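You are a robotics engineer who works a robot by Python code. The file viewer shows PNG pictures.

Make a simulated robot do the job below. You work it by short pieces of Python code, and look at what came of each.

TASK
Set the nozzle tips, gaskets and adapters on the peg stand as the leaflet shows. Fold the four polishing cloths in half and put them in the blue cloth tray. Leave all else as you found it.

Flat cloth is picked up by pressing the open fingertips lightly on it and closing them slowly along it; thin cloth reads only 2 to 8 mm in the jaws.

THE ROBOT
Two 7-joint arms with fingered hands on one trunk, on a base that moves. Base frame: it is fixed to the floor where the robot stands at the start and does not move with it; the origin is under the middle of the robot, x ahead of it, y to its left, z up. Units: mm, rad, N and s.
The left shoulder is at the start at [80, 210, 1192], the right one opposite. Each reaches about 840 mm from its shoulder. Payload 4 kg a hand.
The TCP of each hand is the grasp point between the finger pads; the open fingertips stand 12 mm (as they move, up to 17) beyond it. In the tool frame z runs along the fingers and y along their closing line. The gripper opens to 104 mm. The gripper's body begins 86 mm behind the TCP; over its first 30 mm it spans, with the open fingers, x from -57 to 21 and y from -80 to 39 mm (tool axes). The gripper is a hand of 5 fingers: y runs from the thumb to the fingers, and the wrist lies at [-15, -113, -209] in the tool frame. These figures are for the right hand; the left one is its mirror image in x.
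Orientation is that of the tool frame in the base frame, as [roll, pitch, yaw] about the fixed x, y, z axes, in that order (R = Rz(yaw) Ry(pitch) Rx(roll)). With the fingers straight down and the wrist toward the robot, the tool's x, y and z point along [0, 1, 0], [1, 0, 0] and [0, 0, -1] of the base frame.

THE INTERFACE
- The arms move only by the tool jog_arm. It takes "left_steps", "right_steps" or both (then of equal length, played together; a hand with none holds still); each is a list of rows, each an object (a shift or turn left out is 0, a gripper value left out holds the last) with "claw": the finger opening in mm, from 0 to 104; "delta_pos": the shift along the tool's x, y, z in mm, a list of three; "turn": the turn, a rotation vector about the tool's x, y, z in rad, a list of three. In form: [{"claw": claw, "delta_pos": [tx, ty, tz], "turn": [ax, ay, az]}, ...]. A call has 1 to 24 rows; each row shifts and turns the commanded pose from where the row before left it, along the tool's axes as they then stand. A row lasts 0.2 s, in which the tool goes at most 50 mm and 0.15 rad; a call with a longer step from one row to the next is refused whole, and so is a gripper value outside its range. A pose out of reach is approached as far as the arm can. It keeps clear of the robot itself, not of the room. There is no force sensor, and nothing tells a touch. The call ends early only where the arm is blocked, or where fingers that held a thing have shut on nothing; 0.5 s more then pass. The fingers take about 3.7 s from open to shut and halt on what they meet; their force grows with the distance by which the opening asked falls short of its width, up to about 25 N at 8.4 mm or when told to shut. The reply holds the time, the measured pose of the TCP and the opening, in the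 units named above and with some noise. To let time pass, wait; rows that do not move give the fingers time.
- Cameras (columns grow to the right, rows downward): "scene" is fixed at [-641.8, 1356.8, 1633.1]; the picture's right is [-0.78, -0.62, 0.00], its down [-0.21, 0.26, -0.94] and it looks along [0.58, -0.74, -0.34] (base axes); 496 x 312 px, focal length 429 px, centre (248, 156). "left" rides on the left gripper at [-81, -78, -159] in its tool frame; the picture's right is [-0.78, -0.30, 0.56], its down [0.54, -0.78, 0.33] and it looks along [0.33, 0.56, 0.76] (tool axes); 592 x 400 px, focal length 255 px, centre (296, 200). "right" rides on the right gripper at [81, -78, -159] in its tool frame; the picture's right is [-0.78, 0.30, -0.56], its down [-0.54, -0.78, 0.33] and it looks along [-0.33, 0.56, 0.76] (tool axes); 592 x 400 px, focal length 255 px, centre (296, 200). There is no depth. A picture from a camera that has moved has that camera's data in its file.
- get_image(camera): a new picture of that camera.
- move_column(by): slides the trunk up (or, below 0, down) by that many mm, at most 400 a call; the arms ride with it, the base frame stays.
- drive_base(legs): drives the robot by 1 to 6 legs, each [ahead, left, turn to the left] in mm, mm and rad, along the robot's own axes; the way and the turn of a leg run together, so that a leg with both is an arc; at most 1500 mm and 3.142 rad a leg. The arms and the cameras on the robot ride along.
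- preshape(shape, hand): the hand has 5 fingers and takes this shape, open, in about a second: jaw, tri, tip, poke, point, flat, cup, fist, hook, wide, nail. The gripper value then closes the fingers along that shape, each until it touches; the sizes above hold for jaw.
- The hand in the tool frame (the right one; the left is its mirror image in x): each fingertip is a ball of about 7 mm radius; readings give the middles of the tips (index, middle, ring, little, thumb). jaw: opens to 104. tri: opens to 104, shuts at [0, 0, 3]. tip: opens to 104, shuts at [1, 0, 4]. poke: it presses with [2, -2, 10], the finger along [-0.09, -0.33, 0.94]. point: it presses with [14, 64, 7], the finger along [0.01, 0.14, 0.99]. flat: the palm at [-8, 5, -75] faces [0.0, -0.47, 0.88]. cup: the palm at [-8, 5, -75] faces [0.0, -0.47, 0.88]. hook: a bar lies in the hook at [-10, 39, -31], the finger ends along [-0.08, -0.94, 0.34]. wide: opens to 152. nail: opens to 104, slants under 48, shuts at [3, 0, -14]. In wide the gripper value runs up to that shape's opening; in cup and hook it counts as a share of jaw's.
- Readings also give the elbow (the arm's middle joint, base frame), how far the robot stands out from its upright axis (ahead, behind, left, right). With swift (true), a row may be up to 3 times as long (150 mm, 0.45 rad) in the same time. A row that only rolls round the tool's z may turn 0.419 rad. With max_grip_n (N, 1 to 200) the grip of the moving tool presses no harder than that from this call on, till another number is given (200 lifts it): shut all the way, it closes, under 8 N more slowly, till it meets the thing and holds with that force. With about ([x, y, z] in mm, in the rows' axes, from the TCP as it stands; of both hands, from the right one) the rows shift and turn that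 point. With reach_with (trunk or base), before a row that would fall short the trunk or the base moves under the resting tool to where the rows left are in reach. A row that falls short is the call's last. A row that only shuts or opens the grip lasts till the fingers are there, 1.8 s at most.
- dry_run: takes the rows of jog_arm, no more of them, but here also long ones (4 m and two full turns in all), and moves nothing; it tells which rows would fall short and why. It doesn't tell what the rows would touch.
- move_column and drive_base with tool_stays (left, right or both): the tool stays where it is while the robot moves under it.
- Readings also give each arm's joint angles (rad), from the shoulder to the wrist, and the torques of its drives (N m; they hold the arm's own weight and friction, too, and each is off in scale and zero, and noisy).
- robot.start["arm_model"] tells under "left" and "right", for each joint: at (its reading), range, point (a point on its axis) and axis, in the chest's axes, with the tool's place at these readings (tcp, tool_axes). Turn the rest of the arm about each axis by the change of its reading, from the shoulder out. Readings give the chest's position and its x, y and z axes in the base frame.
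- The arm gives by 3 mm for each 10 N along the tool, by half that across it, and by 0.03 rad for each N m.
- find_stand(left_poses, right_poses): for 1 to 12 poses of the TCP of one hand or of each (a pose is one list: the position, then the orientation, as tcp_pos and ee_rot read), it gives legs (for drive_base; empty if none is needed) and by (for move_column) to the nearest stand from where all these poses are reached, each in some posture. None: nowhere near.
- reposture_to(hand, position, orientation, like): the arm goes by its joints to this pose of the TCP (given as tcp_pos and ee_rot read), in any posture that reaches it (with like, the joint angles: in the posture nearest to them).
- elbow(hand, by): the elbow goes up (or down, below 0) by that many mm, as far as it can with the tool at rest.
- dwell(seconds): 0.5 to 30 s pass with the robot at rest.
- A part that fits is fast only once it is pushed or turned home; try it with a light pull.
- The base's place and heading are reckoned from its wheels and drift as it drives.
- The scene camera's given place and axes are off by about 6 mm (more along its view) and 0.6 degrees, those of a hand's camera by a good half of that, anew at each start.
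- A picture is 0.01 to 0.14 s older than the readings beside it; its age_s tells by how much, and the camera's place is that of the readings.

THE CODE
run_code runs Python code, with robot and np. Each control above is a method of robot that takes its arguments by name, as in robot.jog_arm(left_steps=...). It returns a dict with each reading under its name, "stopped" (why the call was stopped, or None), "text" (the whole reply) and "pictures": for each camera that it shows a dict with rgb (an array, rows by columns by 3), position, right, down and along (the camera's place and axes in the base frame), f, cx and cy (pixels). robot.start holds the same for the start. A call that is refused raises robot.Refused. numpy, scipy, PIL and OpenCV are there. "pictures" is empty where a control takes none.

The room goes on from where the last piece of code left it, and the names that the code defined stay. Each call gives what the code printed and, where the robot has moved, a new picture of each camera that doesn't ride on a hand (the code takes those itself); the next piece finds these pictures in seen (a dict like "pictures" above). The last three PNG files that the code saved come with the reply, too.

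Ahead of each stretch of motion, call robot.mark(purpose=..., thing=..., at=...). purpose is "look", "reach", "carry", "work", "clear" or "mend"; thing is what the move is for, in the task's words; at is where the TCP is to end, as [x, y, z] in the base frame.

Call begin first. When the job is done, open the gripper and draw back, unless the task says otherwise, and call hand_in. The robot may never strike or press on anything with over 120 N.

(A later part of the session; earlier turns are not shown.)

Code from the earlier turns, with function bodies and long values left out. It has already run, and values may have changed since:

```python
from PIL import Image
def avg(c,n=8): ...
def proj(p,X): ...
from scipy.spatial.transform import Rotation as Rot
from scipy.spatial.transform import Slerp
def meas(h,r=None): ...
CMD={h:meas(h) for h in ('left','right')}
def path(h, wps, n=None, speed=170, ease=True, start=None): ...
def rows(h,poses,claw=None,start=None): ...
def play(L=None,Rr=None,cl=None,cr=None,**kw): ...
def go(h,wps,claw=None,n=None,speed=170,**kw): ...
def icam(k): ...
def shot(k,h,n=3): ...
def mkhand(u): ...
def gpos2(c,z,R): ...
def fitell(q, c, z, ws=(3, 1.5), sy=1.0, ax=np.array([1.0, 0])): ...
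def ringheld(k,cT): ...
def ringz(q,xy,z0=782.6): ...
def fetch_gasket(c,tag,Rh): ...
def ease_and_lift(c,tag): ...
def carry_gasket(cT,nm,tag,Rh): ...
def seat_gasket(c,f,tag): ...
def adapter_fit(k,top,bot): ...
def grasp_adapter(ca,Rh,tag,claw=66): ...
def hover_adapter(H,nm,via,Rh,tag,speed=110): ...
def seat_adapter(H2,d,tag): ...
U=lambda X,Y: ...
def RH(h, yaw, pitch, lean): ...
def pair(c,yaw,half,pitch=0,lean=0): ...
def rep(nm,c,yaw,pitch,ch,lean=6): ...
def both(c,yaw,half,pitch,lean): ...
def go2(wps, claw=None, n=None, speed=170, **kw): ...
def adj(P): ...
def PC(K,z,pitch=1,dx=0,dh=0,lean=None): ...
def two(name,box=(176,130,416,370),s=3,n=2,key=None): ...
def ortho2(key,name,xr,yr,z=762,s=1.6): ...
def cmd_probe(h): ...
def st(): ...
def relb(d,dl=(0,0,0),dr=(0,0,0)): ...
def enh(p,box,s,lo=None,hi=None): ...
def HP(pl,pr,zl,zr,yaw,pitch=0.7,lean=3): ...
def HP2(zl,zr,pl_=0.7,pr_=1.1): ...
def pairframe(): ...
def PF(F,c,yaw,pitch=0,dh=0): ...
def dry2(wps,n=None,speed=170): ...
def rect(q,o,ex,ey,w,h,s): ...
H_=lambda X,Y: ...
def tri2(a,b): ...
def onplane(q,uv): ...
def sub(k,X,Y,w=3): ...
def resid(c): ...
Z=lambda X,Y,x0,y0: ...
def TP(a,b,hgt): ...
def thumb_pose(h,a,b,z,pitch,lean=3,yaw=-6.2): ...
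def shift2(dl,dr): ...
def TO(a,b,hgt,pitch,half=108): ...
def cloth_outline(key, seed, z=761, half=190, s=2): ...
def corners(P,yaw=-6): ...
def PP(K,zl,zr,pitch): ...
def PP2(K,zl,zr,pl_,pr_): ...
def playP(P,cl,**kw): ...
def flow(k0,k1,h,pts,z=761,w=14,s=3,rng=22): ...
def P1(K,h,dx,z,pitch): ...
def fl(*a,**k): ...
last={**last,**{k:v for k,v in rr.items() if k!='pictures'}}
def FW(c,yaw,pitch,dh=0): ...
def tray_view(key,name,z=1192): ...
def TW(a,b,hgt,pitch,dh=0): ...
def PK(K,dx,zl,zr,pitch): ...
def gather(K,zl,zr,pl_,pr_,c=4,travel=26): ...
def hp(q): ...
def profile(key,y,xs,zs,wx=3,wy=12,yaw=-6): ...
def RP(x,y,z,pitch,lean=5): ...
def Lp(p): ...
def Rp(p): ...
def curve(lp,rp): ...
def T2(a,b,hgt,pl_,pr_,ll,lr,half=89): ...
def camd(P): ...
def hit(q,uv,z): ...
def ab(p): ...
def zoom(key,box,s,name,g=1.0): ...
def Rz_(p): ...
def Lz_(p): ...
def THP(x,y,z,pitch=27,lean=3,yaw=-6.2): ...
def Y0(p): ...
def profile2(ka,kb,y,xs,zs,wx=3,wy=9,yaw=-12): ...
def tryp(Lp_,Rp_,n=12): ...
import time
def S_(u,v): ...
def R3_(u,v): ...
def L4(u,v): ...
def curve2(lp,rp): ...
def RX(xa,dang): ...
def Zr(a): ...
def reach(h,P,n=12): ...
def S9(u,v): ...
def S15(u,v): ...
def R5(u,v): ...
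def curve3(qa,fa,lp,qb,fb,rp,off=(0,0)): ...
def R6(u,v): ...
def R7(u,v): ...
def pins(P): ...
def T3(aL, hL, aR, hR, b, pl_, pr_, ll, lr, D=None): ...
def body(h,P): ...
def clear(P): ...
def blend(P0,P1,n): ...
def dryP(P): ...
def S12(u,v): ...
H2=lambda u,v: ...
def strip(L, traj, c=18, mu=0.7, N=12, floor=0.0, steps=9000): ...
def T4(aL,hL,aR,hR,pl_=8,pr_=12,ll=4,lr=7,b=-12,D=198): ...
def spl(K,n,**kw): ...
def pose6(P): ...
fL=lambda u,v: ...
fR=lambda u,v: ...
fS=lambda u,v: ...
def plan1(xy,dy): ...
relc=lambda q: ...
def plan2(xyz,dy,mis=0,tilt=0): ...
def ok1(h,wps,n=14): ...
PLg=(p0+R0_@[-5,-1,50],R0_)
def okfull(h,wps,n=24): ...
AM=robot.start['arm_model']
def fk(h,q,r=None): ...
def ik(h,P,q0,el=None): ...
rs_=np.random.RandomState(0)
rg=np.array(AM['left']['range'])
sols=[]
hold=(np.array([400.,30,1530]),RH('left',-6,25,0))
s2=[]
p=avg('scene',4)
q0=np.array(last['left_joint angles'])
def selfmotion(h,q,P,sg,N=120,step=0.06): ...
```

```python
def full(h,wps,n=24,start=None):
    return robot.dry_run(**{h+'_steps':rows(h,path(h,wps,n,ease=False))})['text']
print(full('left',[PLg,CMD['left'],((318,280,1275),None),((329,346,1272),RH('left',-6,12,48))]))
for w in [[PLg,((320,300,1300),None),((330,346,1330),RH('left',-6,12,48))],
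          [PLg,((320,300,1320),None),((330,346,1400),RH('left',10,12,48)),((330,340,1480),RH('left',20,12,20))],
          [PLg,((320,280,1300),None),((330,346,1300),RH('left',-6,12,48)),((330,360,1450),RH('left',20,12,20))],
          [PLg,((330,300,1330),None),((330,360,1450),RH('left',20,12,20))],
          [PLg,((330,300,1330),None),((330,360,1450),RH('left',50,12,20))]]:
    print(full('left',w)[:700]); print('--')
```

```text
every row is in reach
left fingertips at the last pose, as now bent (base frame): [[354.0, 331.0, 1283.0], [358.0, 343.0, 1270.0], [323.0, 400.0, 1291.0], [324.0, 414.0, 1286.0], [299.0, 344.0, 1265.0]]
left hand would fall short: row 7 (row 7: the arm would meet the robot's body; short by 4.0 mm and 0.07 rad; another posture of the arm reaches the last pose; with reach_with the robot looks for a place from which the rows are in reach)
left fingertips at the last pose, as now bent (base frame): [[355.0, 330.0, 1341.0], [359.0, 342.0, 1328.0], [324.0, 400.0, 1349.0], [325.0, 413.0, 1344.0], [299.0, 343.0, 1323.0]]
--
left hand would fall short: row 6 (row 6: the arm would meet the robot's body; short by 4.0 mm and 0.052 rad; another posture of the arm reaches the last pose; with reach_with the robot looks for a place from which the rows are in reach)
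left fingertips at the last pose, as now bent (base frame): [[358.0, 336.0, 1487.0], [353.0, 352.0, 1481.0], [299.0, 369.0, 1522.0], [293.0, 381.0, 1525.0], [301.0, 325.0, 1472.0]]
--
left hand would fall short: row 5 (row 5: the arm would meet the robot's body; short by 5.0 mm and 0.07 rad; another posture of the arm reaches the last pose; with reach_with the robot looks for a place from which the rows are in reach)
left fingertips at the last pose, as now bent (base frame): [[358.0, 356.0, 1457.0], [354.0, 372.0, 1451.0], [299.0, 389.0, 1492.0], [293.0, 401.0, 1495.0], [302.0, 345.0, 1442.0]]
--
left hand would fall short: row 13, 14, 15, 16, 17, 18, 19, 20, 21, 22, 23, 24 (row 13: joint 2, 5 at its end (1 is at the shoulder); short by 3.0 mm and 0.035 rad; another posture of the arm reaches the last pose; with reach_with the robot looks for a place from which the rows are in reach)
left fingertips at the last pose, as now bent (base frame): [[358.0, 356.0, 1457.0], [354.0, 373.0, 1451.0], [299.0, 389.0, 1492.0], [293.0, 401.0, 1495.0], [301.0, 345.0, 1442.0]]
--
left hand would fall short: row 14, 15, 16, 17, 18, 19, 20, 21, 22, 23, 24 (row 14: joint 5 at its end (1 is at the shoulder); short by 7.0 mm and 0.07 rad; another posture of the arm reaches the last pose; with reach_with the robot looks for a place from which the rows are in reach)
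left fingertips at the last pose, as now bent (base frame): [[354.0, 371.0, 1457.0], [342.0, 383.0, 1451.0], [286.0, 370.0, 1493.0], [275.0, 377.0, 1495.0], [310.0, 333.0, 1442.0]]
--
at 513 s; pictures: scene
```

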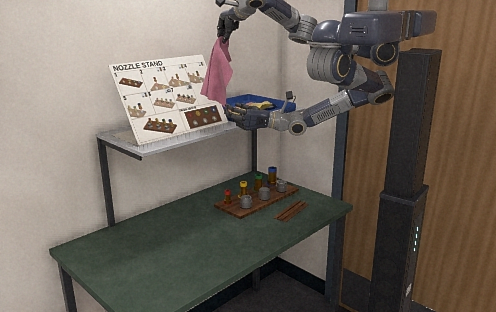

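```python
def longdry(h,wps,ns):
    ps=[];s=CMD[h]
    for w,n in zip(wps,ns):
        w=(np.array(w[0],float),s[1] if w[1] is None else w[1]); ps+=path(h,[w],n,ease=False,start=s); s=w
    return robot.dry_run(**{h+'_steps':rows(h,ps)})['text'].split('fingertips')[0]
RU=RH('left',-6,12,48)
print(longdry('left',[PLg,CMD['left'],((318,280,1275),None),((329,346,1272),RU),((330,400,1450),RH('left',20,12,20)),((330,420,1530),RH('left',55,12,20))],[1,1,3,12,4,3]))
print(longdry('left',[PLg,((338,230,1275),None),((318,280,1275),None),((329,346,1272),RU),((330,400,1450),RH('left',20,12,20)),((330,420,1530),RH('left',55,12,20))],[1,2,2,12,4,3]))
print(longdry('left',[PLg,((330,200,1275),None),((318,280,1260),None),((329,346,1260),RU),((330,400,1450),RH('left',20,12,20)),((330,420,1530),RH('left',55,12,20))],[1,2,2,12,4,3]))
# own continuation of the IK along the reverse path
q=q0.copy()
for P in path('left',[((318,280,1275),None),((329,346,1272),RU),((330,400,1450),RH('left',20,12,20))],30,ease=False):
    q,e=ik('left',P,q); print(P[0].round(0),q.round(2),round(e,1),fk('left',q)[2][3].round(0))
```

```text
every row is in reach
left 
every row is in reach
left 
every row is in reach
left 
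[ 329.  237. 1275.] [ 1.42 -1.06 -0.82  1.92  2.55 -0.57 -1.59] 0.0 [ -98.  -46. 1325.]
[ 320.  269. 1275.] [ 1.39 -0.97 -0.77  1.97  2.56 -0.48 -1.5 ] 0.0 [-105.  -31. 1301.]
[ 318.  282. 1275.] [ 1.34 -0.89 -0.74  2.    2.56 -0.42 -1.44] 0.0 [-113.  -15. 1283.]
[ 318.  289. 1275.] [ 1.21 -0.77 -0.66  2.03  2.54 -0.34 -1.35] 0.0 [-134.   17. 1255.]
[ 318.  295. 1275.] [ 1.03 -0.65 -0.53  2.05  2.51 -0.26 -1.24] 0.0 [-153.   56. 1231.]
[ 319.  300. 1275.] [ 0.79 -0.55 -0.34  2.07  2.47 -0.21 -1.11] 0.0 [-171.   99. 1214.]
[ 319.  305. 1275.] [ 0.49 -0.49 -0.07  2.07  2.4  -0.17 -0.96] 0.0 [-185.  145. 1204.]
[ 320.  308. 1274.] [ 0.14 -0.47  0.24  2.07  2.33 -0.15 -0.79] 0.0 [-196.  191. 1202.]
[ 320.  312. 1274.] [-0.18 -0.51  0.53  2.07  2.27 -0.15 -0.65] 0.0 [-204.  236. 1206.]
[ 321.  315. 1274.] [-0.43 -0.57  0.75  2.05  2.25 -0.16 -0.55] 0.0 [-208.  277. 1215.]
[ 322.  317. 1274.] [-0.61 -0.64  0.92  2.03  2.25 -0.19 -0.47] 0.0 [-208.  313. 1227.]
[ 323.  319. 1274.] [-0.74 -0.72  1.04  2.01  2.25 -0.24 -0.42] 0.0 [-206.  344. 1240.]
[ 324.  321. 1273.] [-0.85 -0.79  1.14  1.98  2.26 -0.3  -0.38] 0.0 [-201.  371. 1254.]
[ 324.  323. 1273.] [-0.94 -0.85  1.22  1.94  2.28 -0.36 -0.36] 0.0 [-195.  393. 1268.]
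[ 325.  325. 1273.] [-1.02 -0.92  1.29  1.9   2.29 -0.43 -0.34] 0.0 [-186.  413. 1282.]
[ 326.  327. 1273.] [-1.09 -0.97  1.35  1.86  2.3  -0.51 -0.33] 0.0 [-176.  431. 1295.]
[ 327.  329. 1273.] [-1.16 -1.03  1.4   1.81  2.32 -0.58 -0.33] 0.0 [-165.  447. 1308.]
[ 327.  331. 1272.] [-1.22 -1.08  1.45  1.76  2.33 -0.66 -0.33] 0.0 [-152.  461. 1321.]
[ 328.  334. 1272.] [-1.29 -1.13  1.49  1.71  2.34 -0.74 -0.34] 0.0 [-139.  474. 1334.]
[ 328.  337. 1272.] [-1.35 -1.15  1.55  1.65  2.31 -0.85 -0.33] 0.0 [-124.  481. 1338.]
[ 329.  341. 1272.] [-1.41 -1.15  1.62  1.59  2.25 -0.96 -0.31] 0.0 [-107.  485. 1337.]
[ 329.  345. 1272.] [-1.48 -1.15  1.7   1.53  2.19 -1.08 -0.3 ] 0.0 [ -89.  488. 1336.]
[ 329.  350. 1276.] [-1.45 -1.15  1.73  1.59  2.09 -1.06 -0.21] 0.0 [ -95.  486. 1335.]
[ 329.  356. 1288.] [-1.43 -1.15  1.78  1.67  1.95 -1.04 -0.08] 0.0 [-100.  485. 1334.]
[ 330.  363. 1306.] [-1.43 -1.15  1.87  1.74  1.81 -1.07  0.07] 0.0 [-100.  484. 1333.]
[ 330.  370. 1331.] [-1.46 -1.15  1.99  1.79  1.67 -1.14  0.22] 0.0 [ -91.  485. 1330.]
[ 330.  377. 1359.] [-1.52 -1.15  2.14  1.84  1.54 -1.26  0.36] 0.0 [ -73.  486. 1328.]
[ 330.  384. 1389.] [-1.63 -1.15  2.32  1.86  1.4  -1.43  0.46] 0.0 [ -41.  486. 1325.]
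[ 330.  392. 1420.] [-1.81 -1.15  2.56  1.86  1.24 -1.65  0.51] 0.0 [   9.  480. 1323.]
[ 330.  400. 1450.] [-1.79 -1.15  2.57  1.93  1.17 -1.62  0.56] 23.0 [   4.  481. 1323.]
at 513 s; pictures: scene
```

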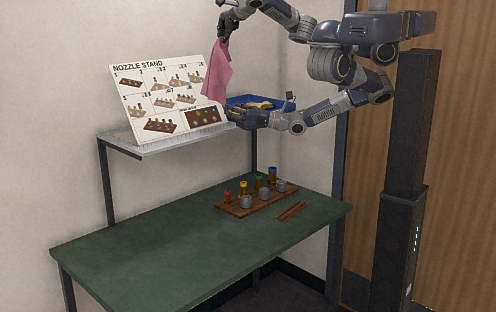

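```python
robot.mark(purpose='reach',thing='pink cloth corner',at=PLg[0].round(0).tolist())
r=go('left',[PLg],claw=44,n=4)
two('a.png',box=(176,150,436,370),s=3,key='c1')
p=avg('scene',4); Image.fromarray(p['rgb']).crop((180,20,320,150)).resize((1120,1040),Image.BICUBIC).save('b.png')
st(); print(last['left_joint angles'])
```

```text
left tcp [ 386.5  197.8 1290.5] err [-1.48 -3.32  0.58] roterr(mrad) [ 5. -6. -2.] grip 44.1 elbow [-57.0, -60.0, 1347.0]
t 514.0 stopped None chest [-121.9, 8.1, 1460.6]
left [-1.5 -3.3  0.6] [[388.2, 227.4, 1300.0], [391.5, 226.1, 1283.2], [390.8, 168.4, 1291.3]] [[-9.2, 29.5, 4.1], [7.9, 28.3, 3.8], [0.4, -29.5, 3.9]]
right [-1.8 -3.4  0.9] [[417.4, 163.5, 1502.5], [409.1, 149.4, 1500.8], [400.9, 164.1, 1498.4]] [[7.5, 11.8, 3.4], [-8.8, 9.7, 3.5], [1.3, -3.8, 1.2]]
[1.588, -1.145, -0.991, 1.77, 2.503, -0.613, -1.756]
at 514 s; pictures: scene, a.png, b.png
```

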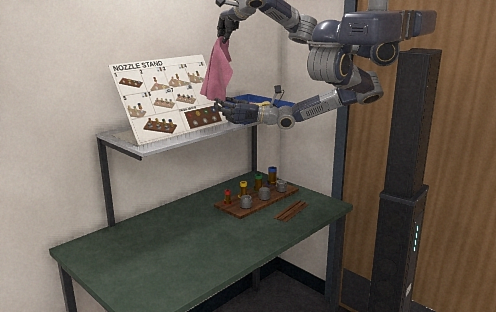

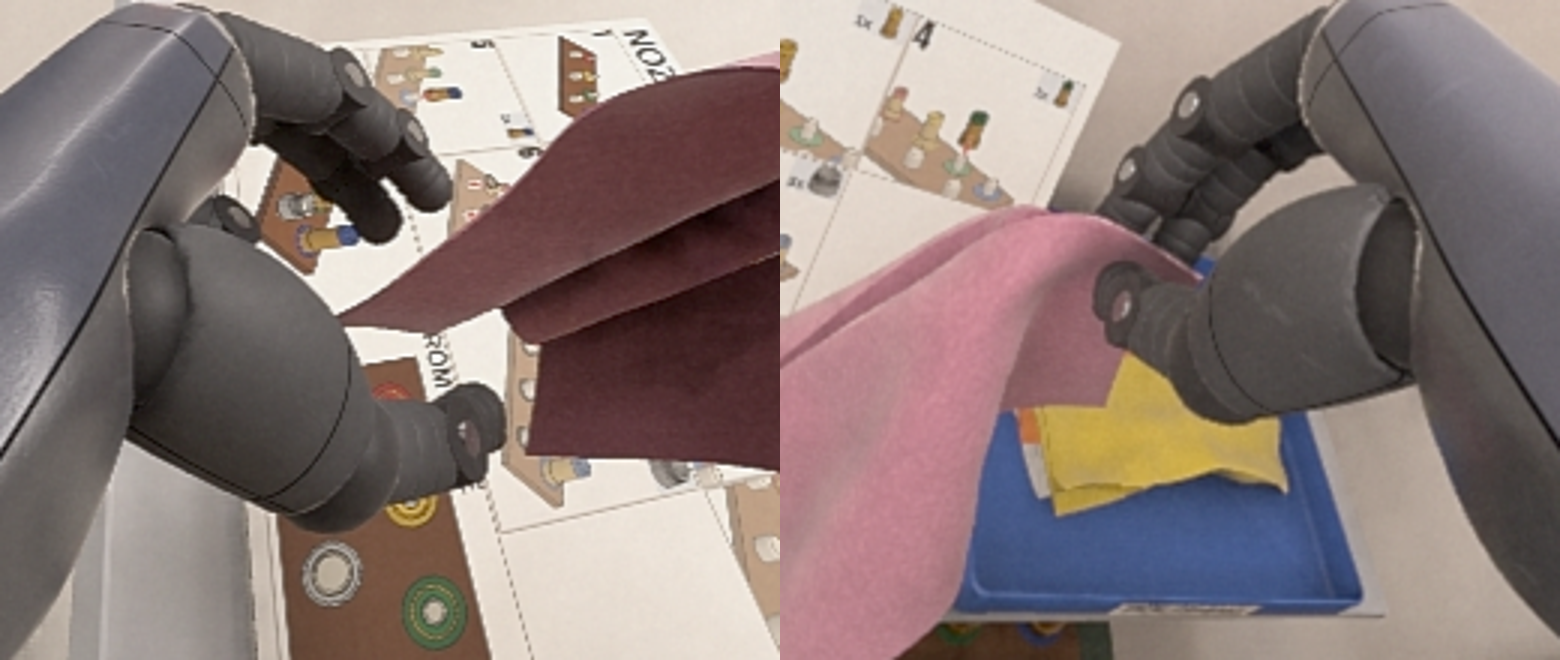

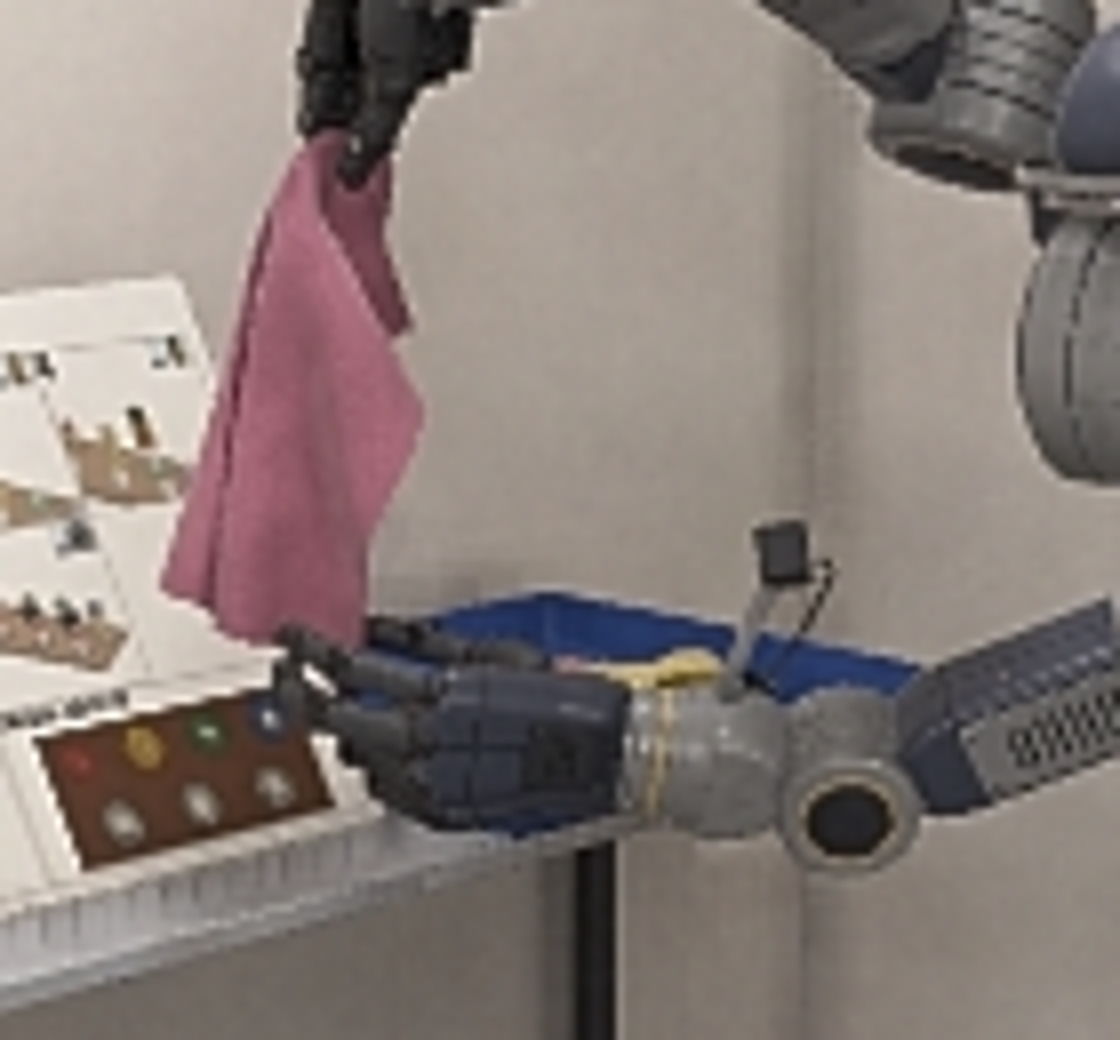

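```python
q1=icam('c1l'); q0_=icam('c0l'); p,R=meas('left')
for t in [(0,0,4),(0,-7,3),(-8,0,4),(8,0,4),(21.9,-2.8,-15)]: print(t,proj(q1,(p+R@np.array(t))[None]).round(1))
zoom('c1l',(250,200,370,290),10,'a.png',0.7); zoom('c0l',(290,210,410,300),10,'b.png',0.7)
```

```text
(0, 0, 4) [[300.3 249. ]]
(0, -7, 3) [[302.4 257.2]]
(-8, 0, 4) [[308.8 243.9]]
(8, 0, 4) [[292.1 253.9]]
(21.9, -2.8, -15) [[263.1 261.6]]
at 514 s; pictures: a.png, b.png
```

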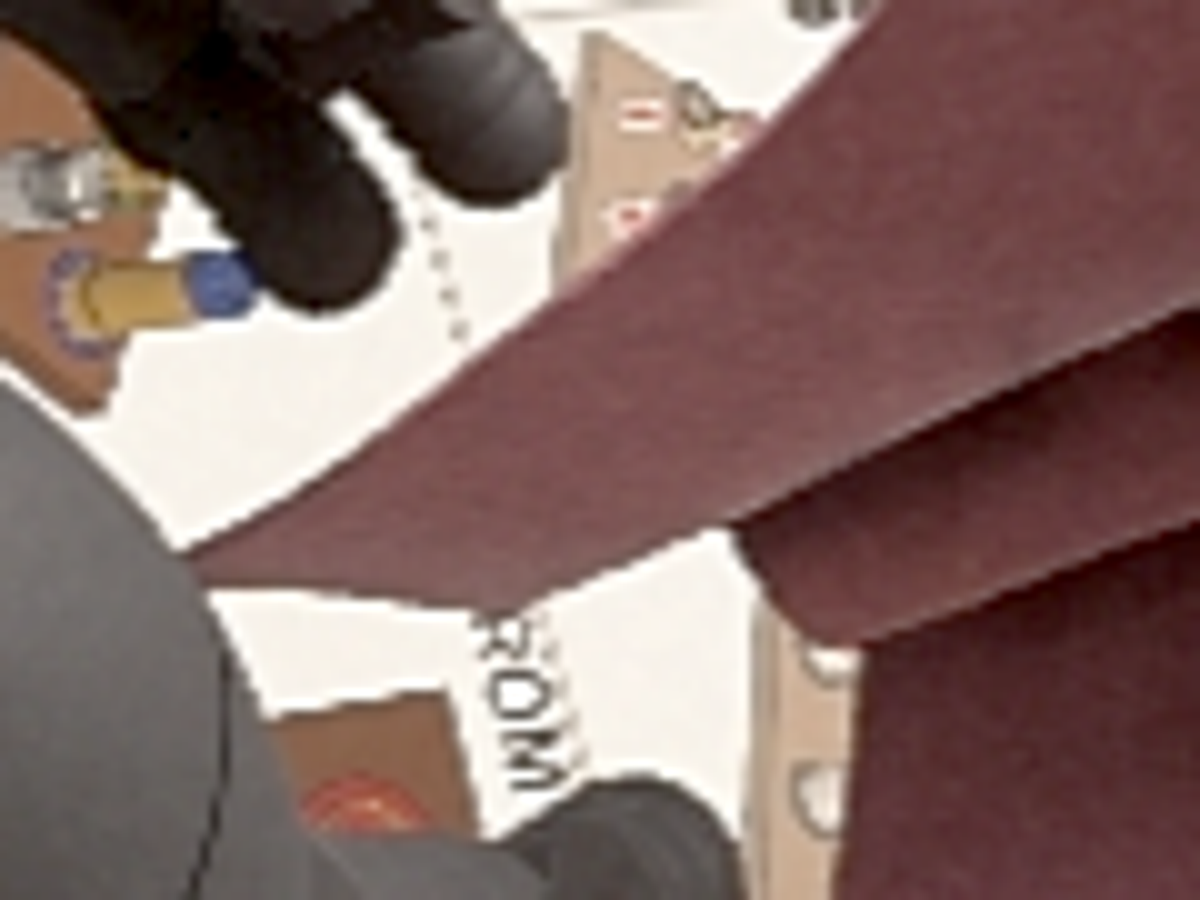

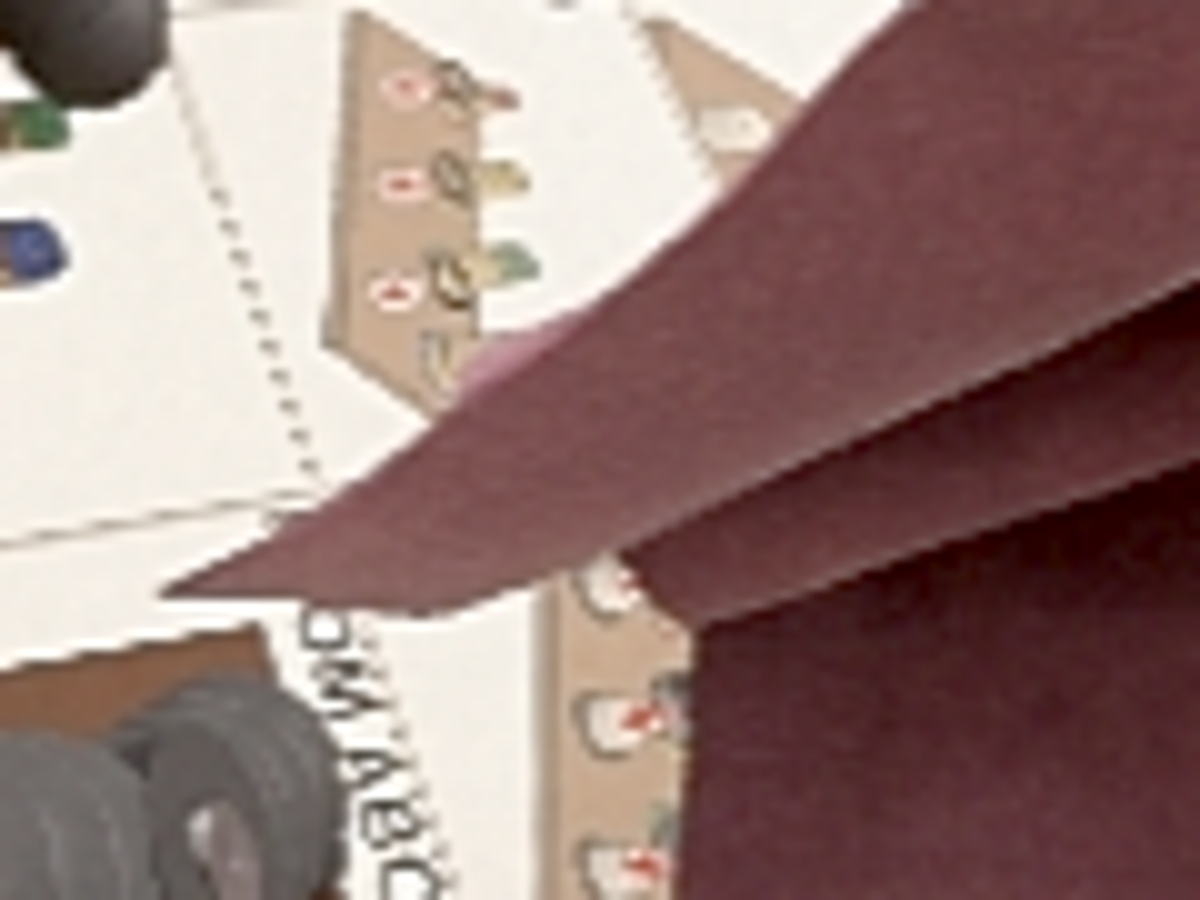

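```python
x,e=tri2((q1,(250+13.0-.5,200+58.5-.5)),(q0_,(290+16.0-.5,210+59.6-.5))); print(x.round(1),(R.T@(x-p)).round(1),e)
x,e=tri2((q1,(250+50.5-.5,200+61.2-.5)),(q0_,(290+43.0-.5,210+61.5-.5))); print('bottom bend',x.round(1),(R.T@(x-p)).round(1),e)
def hitplane(q,uv,p0,n):
    d=q['along']+(uv[0]-q['cx'])/q['f']*q['right']+(uv[1]-q['cy'])/q['f']*q['down']; return q['position']+d*((p0-q['position'])@n)/(d@n)
for y in (-4,0,5):
    print(y,[(R.T@(hitplane(q1,(250+u/10,200+v/10),p+R@[0,y,0],R[:,1])-p)).round(0)[[0,2]].tolist() for u,v in [(180,555),(320,460),(550,300),(740,140),(350,595),(500,612)]])
```

```text
[ 372.3  194.2 1267.4] [ 19.7  -3.1 -18.7] [array([-0.5,  1.7]), array([ 0.3, -1.5])]
bottom bend [ 407.8  195.4 1282.3] [12.5 -2.6 19.1] [array([-0.6,  2. ]), array([ 0.5, -1.7])]
-4 [[12.0, -21.0], [-1.0, -22.0], [-22.0, -24.0], [-39.0, -28.0], [12.0, -2.0], [9.0, 14.0]]
0 [[17.0, -14.0], [3.0, -15.0], [-18.0, -17.0], [-37.0, -21.0], [17.0, 6.0], [14.0, 23.0]]
5 [[24.0, -5.0], [9.0, -6.0], [-14.0, -8.0], [-34.0, -13.0], [23.0, 16.0], [20.0, 35.0]]
at 514 s; pictures: none, as the robot has not moved
```

```python
robot.mark(purpose='reach',thing='pink cloth corner',at=CMD['left'][0].round(0).tolist())
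P=(CMD['left'][0]+CMD['left'][1]@np.array([-3,0,0.]),CMD['left'][1])
r=play([P,P],None,[30,0],None,max_grip_n=13)
two('a.png',box=(176,150,436,370),s=3,key='c2'); st()
```

```text
left tcp [ 385.8  197.5 1293.7] err [-1.58 -3.67  0.85] roterr(mrad) [ 7. -4. -3.] grip 0.0 elbow [-58.0, -61.0, 1349.0]
t 516.4 stopped None chest [-122.2, 8.1, 1460.6]
left [-1.6 -3.7  0.8] [[388.0, 199.9, 1303.9], [393.6, 201.4, 1287.4], [390.6, 186.7, 1295.4]] [[-9.5, 2.3, 4.3], [7.7, 3.9, 6.4], [-0.6, -10.9, 4.9]]
right [-1.9 -3.4  1. ] [[417.3, 163.5, 1502.6], [409.0, 149.4, 1500.9], [400.8, 164.1, 1498.5]] [[7.5, 11.8, 3.4], [-8.8, 9.7, 3.5], [1.3, -3.8, 1.2]]
at 519 s; pictures: scene, a.png
```

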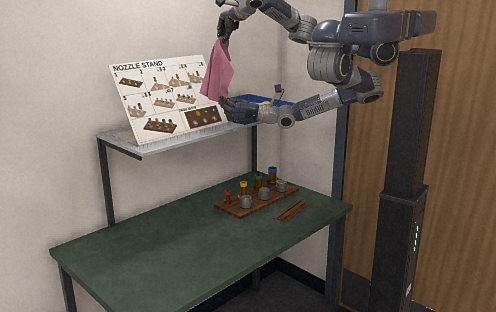

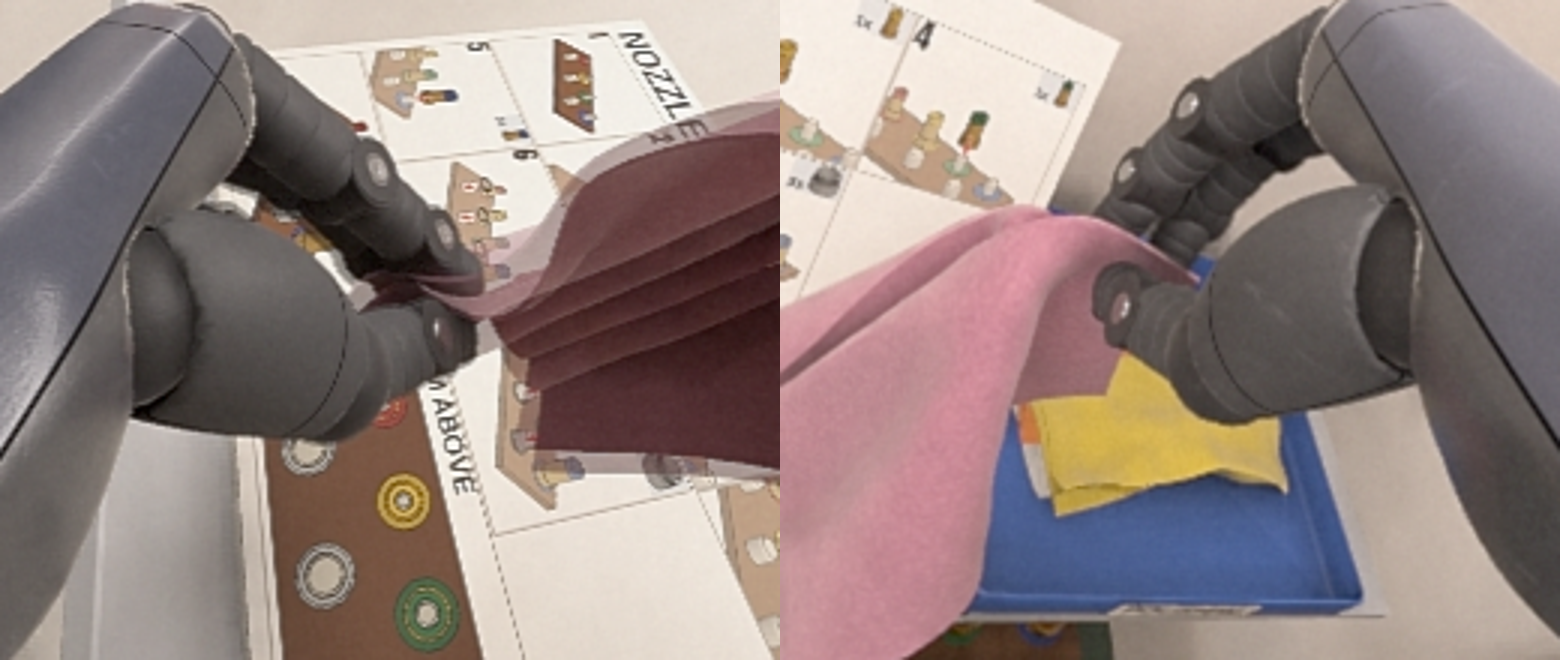

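```python
shot('c3l','left',1); zoom('c3l',(240,190,380,290),8,'a.png',0.7)
time.sleep(0.4); shot('c4l','left',1); zoom('c4l',(240,190,380,290),8,'b.png',0.7)
```

```text
at 520 s; pictures: a.png, b.png
```

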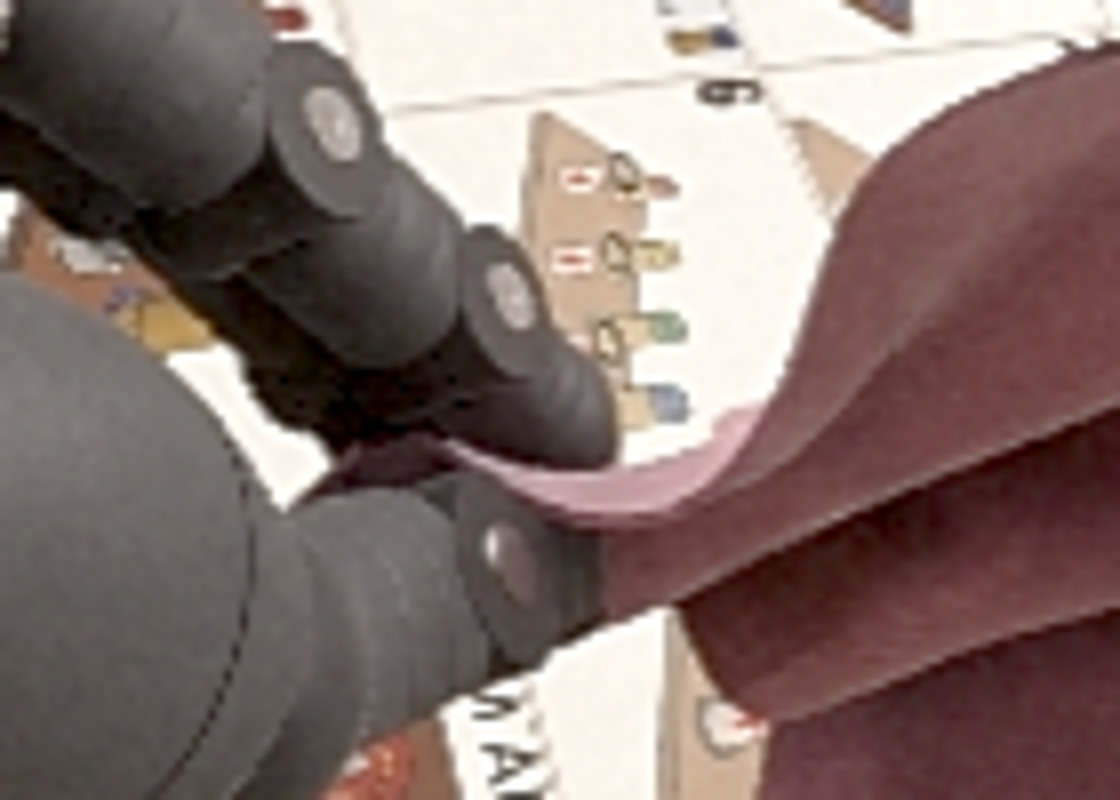

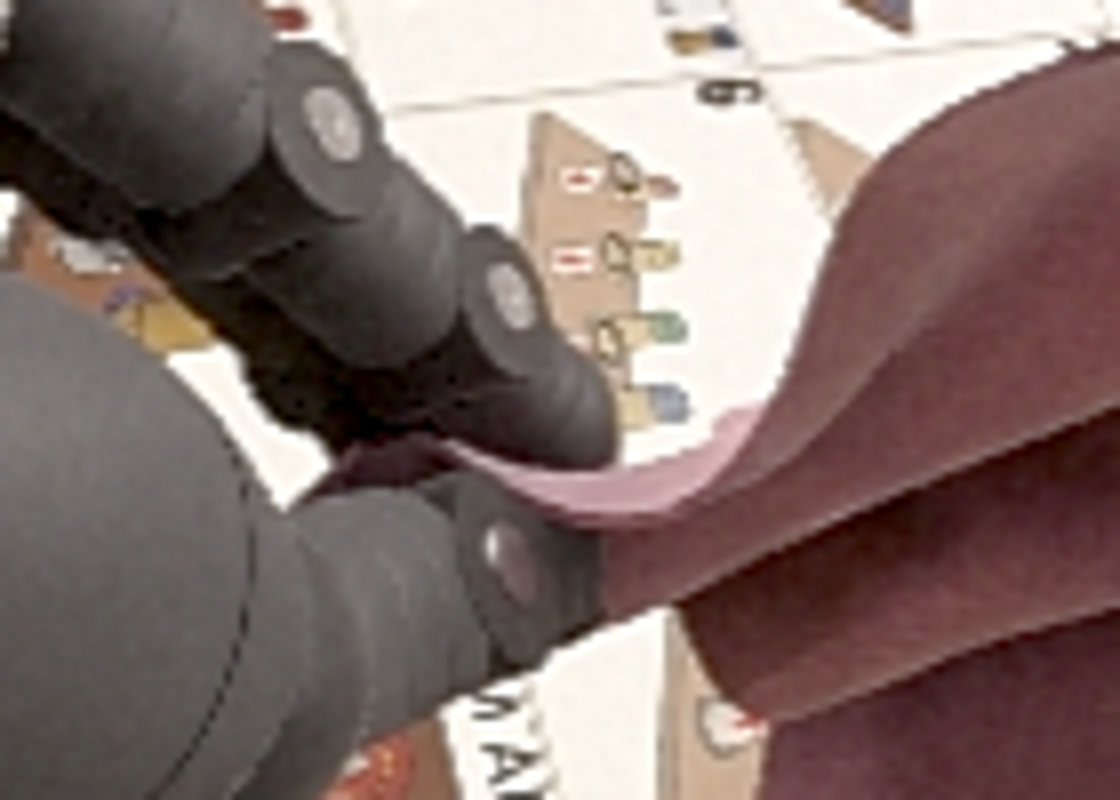

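```python
RL=CMD['left'][1]; RR=CMD['right'][1]
for pl,pr in [((295,215,1272),(370,150,1430)),((305,225,1270),(380,150,1430)),((315,230,1268),(390,150,1430))]:
    W={'left':(np.array(pl,float),RL),'right':(np.array(pr,float),RR)}
    print(pl,pr,clear(W),camd(W)); dry2([W],n=8)
```

```text
(295, 215, 1272) (370, 150, 1430) (158, (7, 7)) [-155. -137. -231.]
8 left hand would fall short: row 8 (row 8: the arm would meet the robot's body; short by 5.0 mm and 0.0 rad; another posture of the arm reaches the last pose; with reach_with the robot looks for a place from which the rows are in reach)

(305, 225, 1270) (380, 150, 1430) (163, (7, 7)) [-155. -127. -233.]
8 every row is in reach

(315, 230, 1268) (390, 150, 1430) (167, (7, 7)) [-155. -122. -235.]
8 every row is in reach
at 520 s; pictures: scene
```

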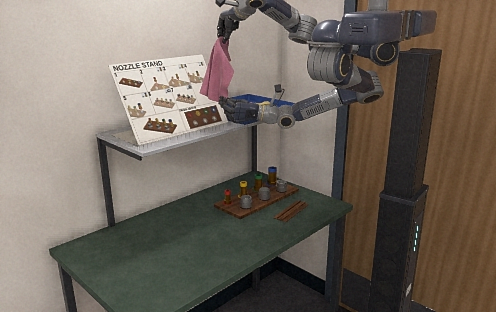

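```python
W={'left':(np.array([325,230,1272.]),RL),'right':(np.array([385,180,1440.]),RR)}
if dry2([W],n=6):
    robot.mark(purpose='work',thing='pink cloth',at=[325,230,1272])
    r=go2([W],claw=0,n=6)
    two('a.png',box=(100,100,500,400),s=2,n=1,key='c5'); st()
```

```text
6 every row is in reach

left tcp [ 323.2  227.1 1272.6] err [-1.8 -2.9  0.6] roterr(mrad) [ 7. -4. -1.] grip 0.0 elbow [-106.0, -49.0, 1334.0]
right tcp [ 382.7  176.3 1440.6] err [-2.3 -3.7  0.6] roterr(mrad) [4. 5. 4.] grip 7.0 elbow [214.0, -60.0, 1508.0]
t 521.5 stopped None chest [-122.4, 8.2, 1460.0]
left [-1.8 -2.9  0.6] [[325.7, 229.0, 1281.2], [329.3, 229.6, 1266.9], [327.3, 218.4, 1274.2]] [[-7.9, 1.8, 4.2], [6.8, 2.5, 4.8], [-0.7, -8.8, 4.2]]
right [-2.3 -3.7  0.6] [[397.0, 179.2, 1441.7], [388.4, 163.7, 1439.8], [379.1, 179.8, 1437.6]] [[8.4, 11.4, 3.8], [-9.3, 9.4, 4.1], [1.6, -5.5, 1.1]]
at 523 s; pictures: scene, a.png
```

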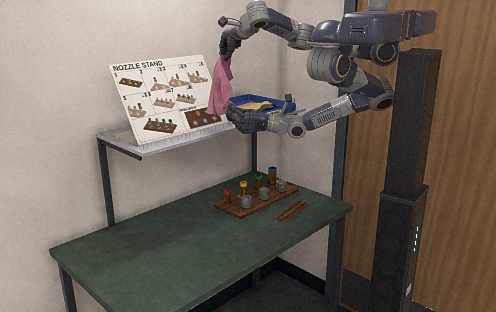

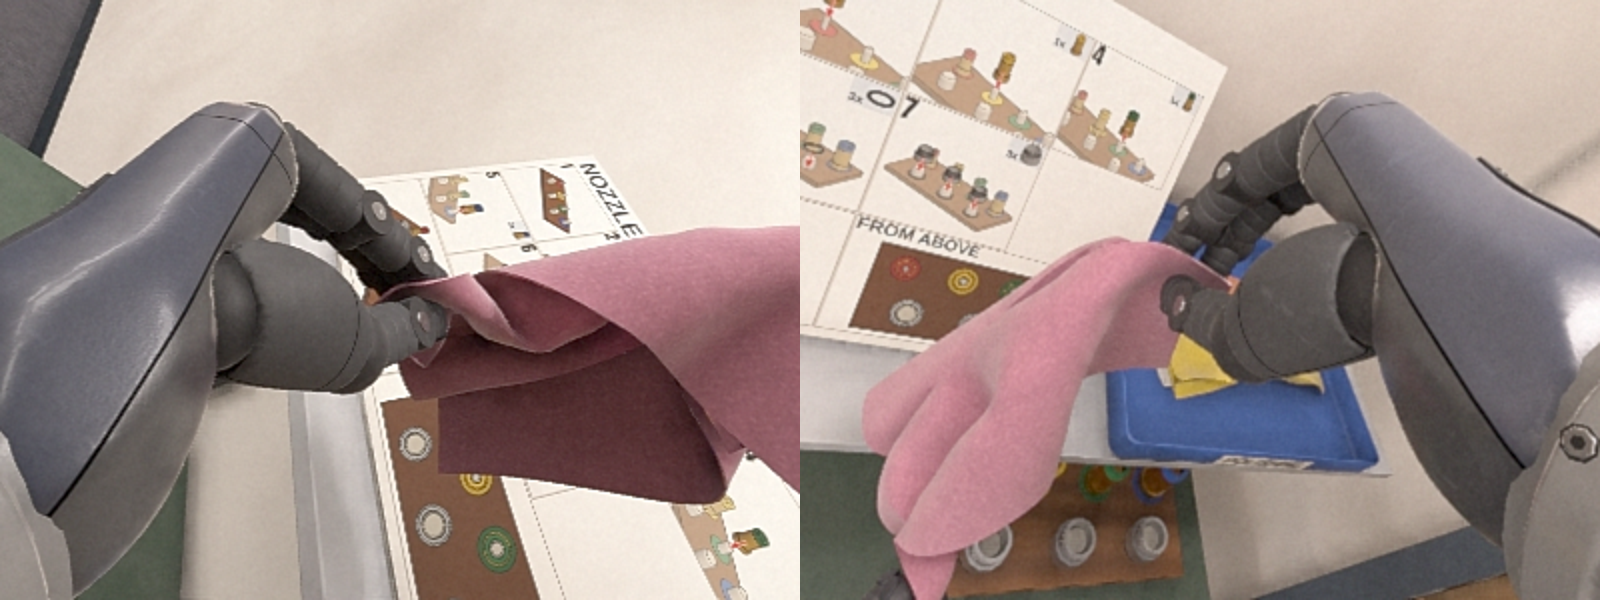

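```python
robot.mark(purpose='clear',thing='pink cloth',at=CMD['right'][0].round(0).tolist())
r=play(None,[CMD['right']],None,50)
time.sleep(1.0)
two('a.png',box=(100,100,500,400),s=2,n=1,key='c6'); st()
p=avg('scene',2); Image.fromarray(p['rgb']).crop((150,20,350,220)).resize((1000,1000),Image.BICUBIC).save('b.png')
```

```text
right tcp [ 382.6  176.4 1441.1] err [-2.4 -3.6  1.1] roterr(mrad) [5. 4. 5.] grip 50.5 elbow [214.0, -60.0, 1508.0]
t 524.2 stopped None chest [-122.5, 8.3, 1460.0]
left [-1.8 -2.9  0.5] [[325.7, 229.0, 1281.1], [329.3, 229.6, 1266.8], [327.3, 218.4, 1274.1]] [[-7.9, 1.8, 4.2], [6.8, 2.5, 4.8], [-0.7, -8.8, 4.2]]
right [-2.4 -3.6  1.1] [[414.5, 172.2, 1449.7], [407.0, 156.5, 1449.6], [355.6, 188.5, 1425.9]] [[9.3, 31.7, 3.9], [-8.1, 31.5, 3.0], [-0.4, -33.1, 3.1]]
at 528 s; pictures: scene, a.png, b.png
```

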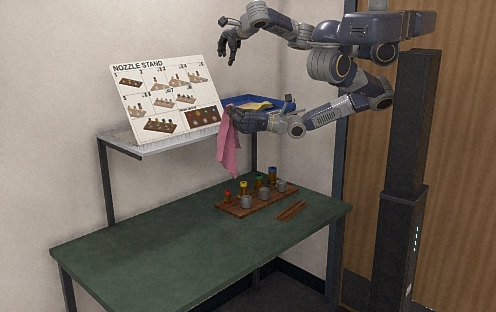

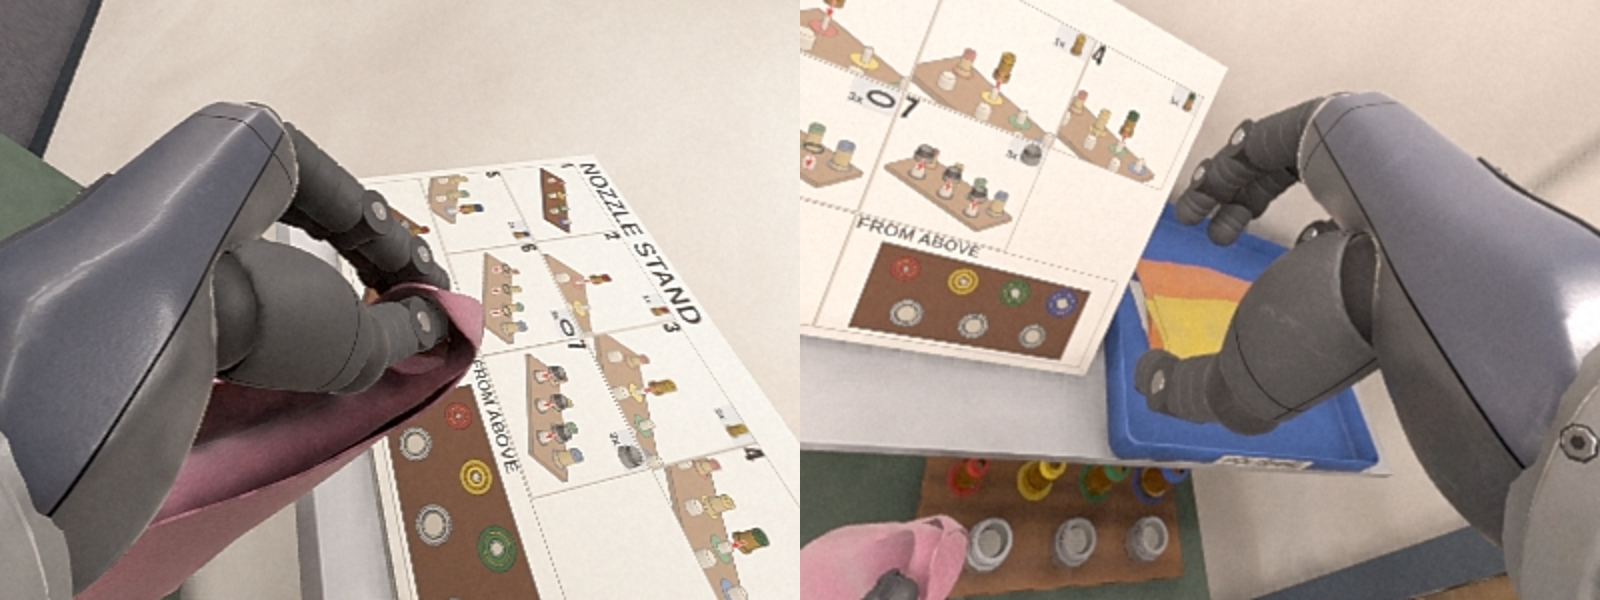

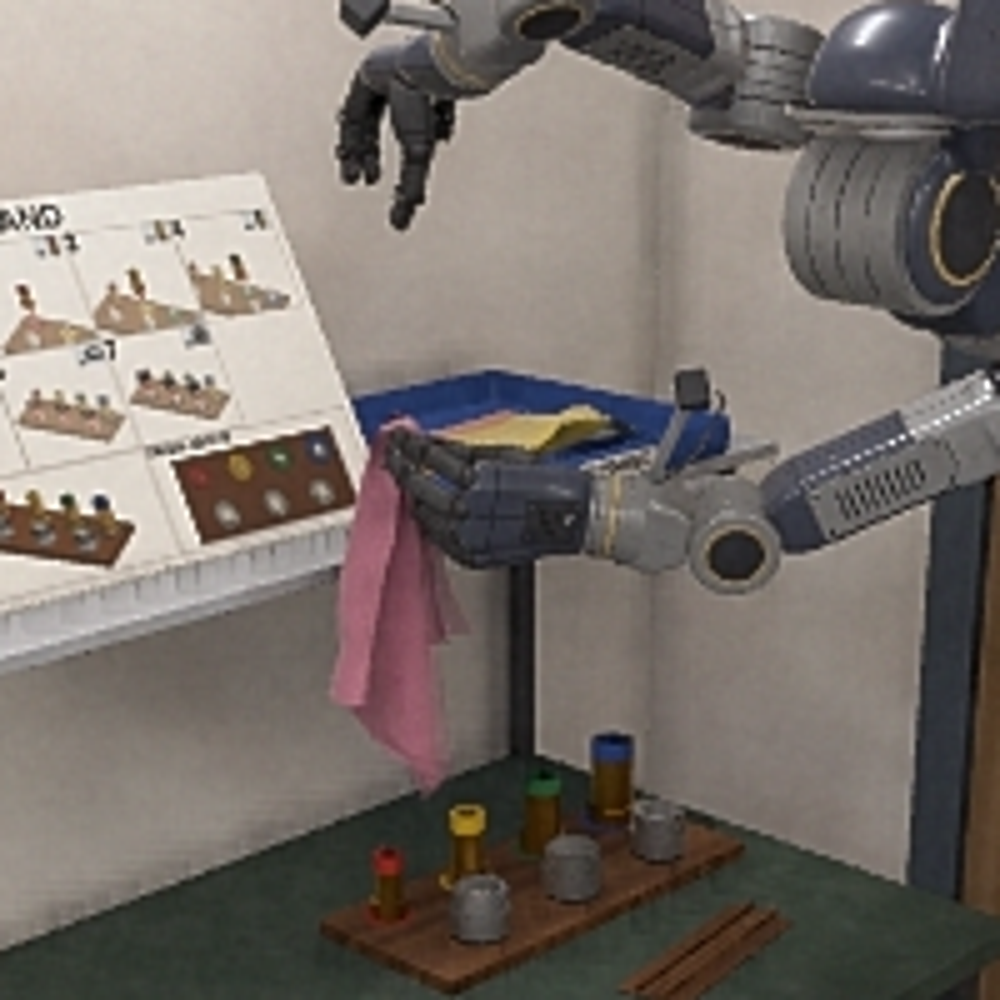

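```python
RW=RX([0,0,1],70)
wl=[((318,280,1275),None),((329,346,1272),RU)]
Rm=Slerp([0,1],Rot.from_matrix([CMD['right'][1],RW]))(0.35).as_matrix()
wr=[((385,20,1440),Rm),((350,-120,1310),RW)]
for n in (20,22):
    L=path('left',wl,n); Rr=path('right',wr,n)
    P=[{'left':a,'right':b} for a,b in zip(L,Rr)]
    print(max(np.linalg.norm(r_['turn']) for r_ in rows('left',L)),max(np.linalg.norm(r_['turn']) for r_ in rows('right',Rr)),min(clear(p_)[0] for p_ in P))
    dryP(P)
```

```text
0.10825807775865966 0.08727686348626422 164
left hand would fall short: row 4 (row 4: the arm would meet the robot's body; short by 4.0 mm and 0.052 rad; another posture of the arm reaches the last pose; with reach_with the robot looks for a place from which the rows are in reach)

0.09746663736889664 0.07857788683847383 163
every row is in reach
at 532 s; pictures: scene
```

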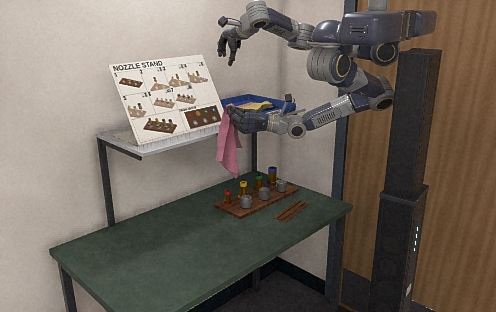

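```python
for wl in ([((330,280,1262),None),((335,346,1265),RU)],[((330,290,1255),None),((335,346,1265),RU)],[((335,270,1255),None),((340,346,1265),RU)],[((335,300,1250),None),((340,346,1280),RU)]):
    print(wl[0][0],[ 'every row' in robot.dry_run(left_steps=rows('left',path('left',wl,n)))['text'] for n in (16,18,20,22)])
```

```text
(330, 280, 1262) [False, False, False, False]
(330, 290, 1255) [True, False, True, False]
(335, 270, 1255) [False, True, False, False]
(335, 300, 1250) [False, True, True, False]
at 532 s; pictures: scene
```

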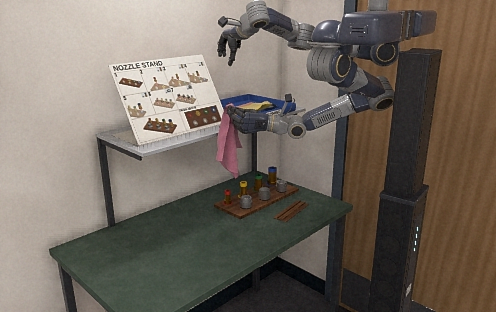

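```python
for wl in ([((355,280,1270),None),((360,346,1270),RU)],[((365,290,1255),None),((365,346,1265),RU)],[((360,260,1260),None),((365,330,1265),RU)],[((365,300,1250),None),((370,346,1290),RU)],[((360,346,1270),RU)],[((360,300,1270),RU)]):
    T=[robot.dry_run(left_steps=rows('left',path('left',wl,n)))['text'] for n in (16,18,20,22)]
    print(wl[0][0],[ 'ok' if 'every row' in t else t[28:110] for t in T])
```

```text
(355, 280, 1270) ['ok', 'ok', 'ok', 'ok']
(365, 290, 1255) ['ok', 'ok', 'ok', 'ok']
(360, 260, 1260) ['ok', 'ok', 'ok', 'ok']
(365, 300, 1250) ['ok', 'ok', 'ok', 'ok']
(360, 346, 1270) ["row 3 (row 3: the arm would meet the robot's body; short by 8.0 mm and 0.122 rad; ", "row 3 (row 3: the arm would meet the robot's body; short by 7.0 mm and 0.105 rad; ", "row 4 (row 4: the arm would meet the robot's body; short by 7.0 mm and 0.105 rad; ", 'ok']
(360, 300, 1270) ["row 3 (row 3: the arm would meet the robot's body; short by 5.0 mm and 0.122 rad; ", "row 3 (row 3: the arm would meet the robot's body; short by 5.0 mm and 0.105 rad; ", "row 4 (row 4: the arm would meet the robot's body; short by 4.0 mm and 0.087 rad; ", 'ok']
at 532 s; pictures: scene
```

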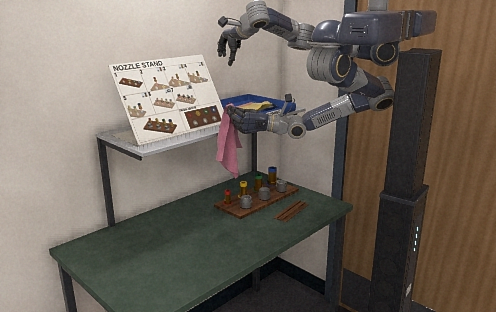

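```python
wl=[((355,280,1266),None),((360,335,1270),RU)]
L=path('left',wl,18); Rr=path('right',wr,18); P=[{'left':a,'right':b} for a,b in zip(L,Rr)]
if dryP(P):
    robot.mark(purpose='carry',thing='pink cloth',at=[360,335,1270])
    r=play(L,Rr,0,50); print(last['left_joint angles'],last['right_joint angles'])
    two('a.png',box=(0,0,592,400),s=1.5,n=1,key='c7')
```

```text
every row is in reach

left tcp [ 358.6  332.2 1270.5] err [-1.4 -2.8  0.5] roterr(mrad) [-36. -29.  60.] grip 0.0 elbow [93.0, 289.0, 1202.0]
right tcp [ 352.3 -119.1 1323.8] err [ 2.3  0.9 13.8] roterr(mrad) [-56.   8. -16.] grip 50.5 elbow [-77.0, -444.0, 1283.0]
t 536.4 stopped stopped in row 18 (right hand): the arm was blocked; the commanded pose is now the measured one chest [-122.5, 8.3, 1459.2]
time_s: 536.4
left_tcp_pos: [358.6, 332.2, 1270.5]
left_ee_rot: [2.777, 0.839, 1.257]
left_grip_width: 0.0
left_shape: tri
left_fingertips: [[-7.9, 1.8, 4.2], [7.2, 3.2, 5.9], [25.6, -4.3, -66.4], [37.7, -5.8, -69.6], [-1.1, -8.9, 3.5]]
left_joint angles: [0.536, 0.602, 0.415, 1.531, 1.066, -1.902, -0.222]
left_joint torques: [0.55, 9.89, 0.44, 4.53, 1.07, 0.7, -0.1]
left_elbow: [93.0, 289.0, 1202.0]
right_tcp_pos: [352.3, -119.1, 1323.8]
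right_ee_rot: [2.925, -1.514, 1.422]
right_grip_width: 50.5
right_shape: tri
right_fingertips: [[9.3, 31.7, 3.9], [-8.1, 31.5, 3.0], [-25.2, -8.0, -55.5], [-36.0, -8.0, -60.7], [-0.4, -33.1, 3.1]]
right_joint angles: [1.618, 0.922, -1.897, 2.091, 0.915, -0.115, 1.471]
right_joint torques: [-0.46, 3.6, 4.97, 3.02, -0.27, 0.77, 0.0]
right_elbow: [-77.0, -444.0, 1283.0]
left joints allow a turn about the tool's z of: [1.396, -2.967]
right joints allow a turn about the tool's z of: [2.967, -6.283]
trunk travel left (down, up): [-835.0, 5.0]
robot x, y, heading: [-121.9, 7.4, -0.004]
stands out: [530.0, 270.0, 560.0, 530.0]
chest position: [-122.5, 8.3, 1459.2]
chest axes: [[1.0, -0.003, -0.002], [0.003, 1.0, -0.0004], [0.002, 0.0004, 1.0]]
stopped in row 18 (right hand): the arm was blocked; the commanded pose is now the measured one
[0.536, 0.602, 0.415, 1.531, 1.066, -1.902, -0.222] [1.618, 0.922, -1.897, 2.091, 0.915, -0.115, 1.471]
at 538 s; pictures: scene, a.png
```

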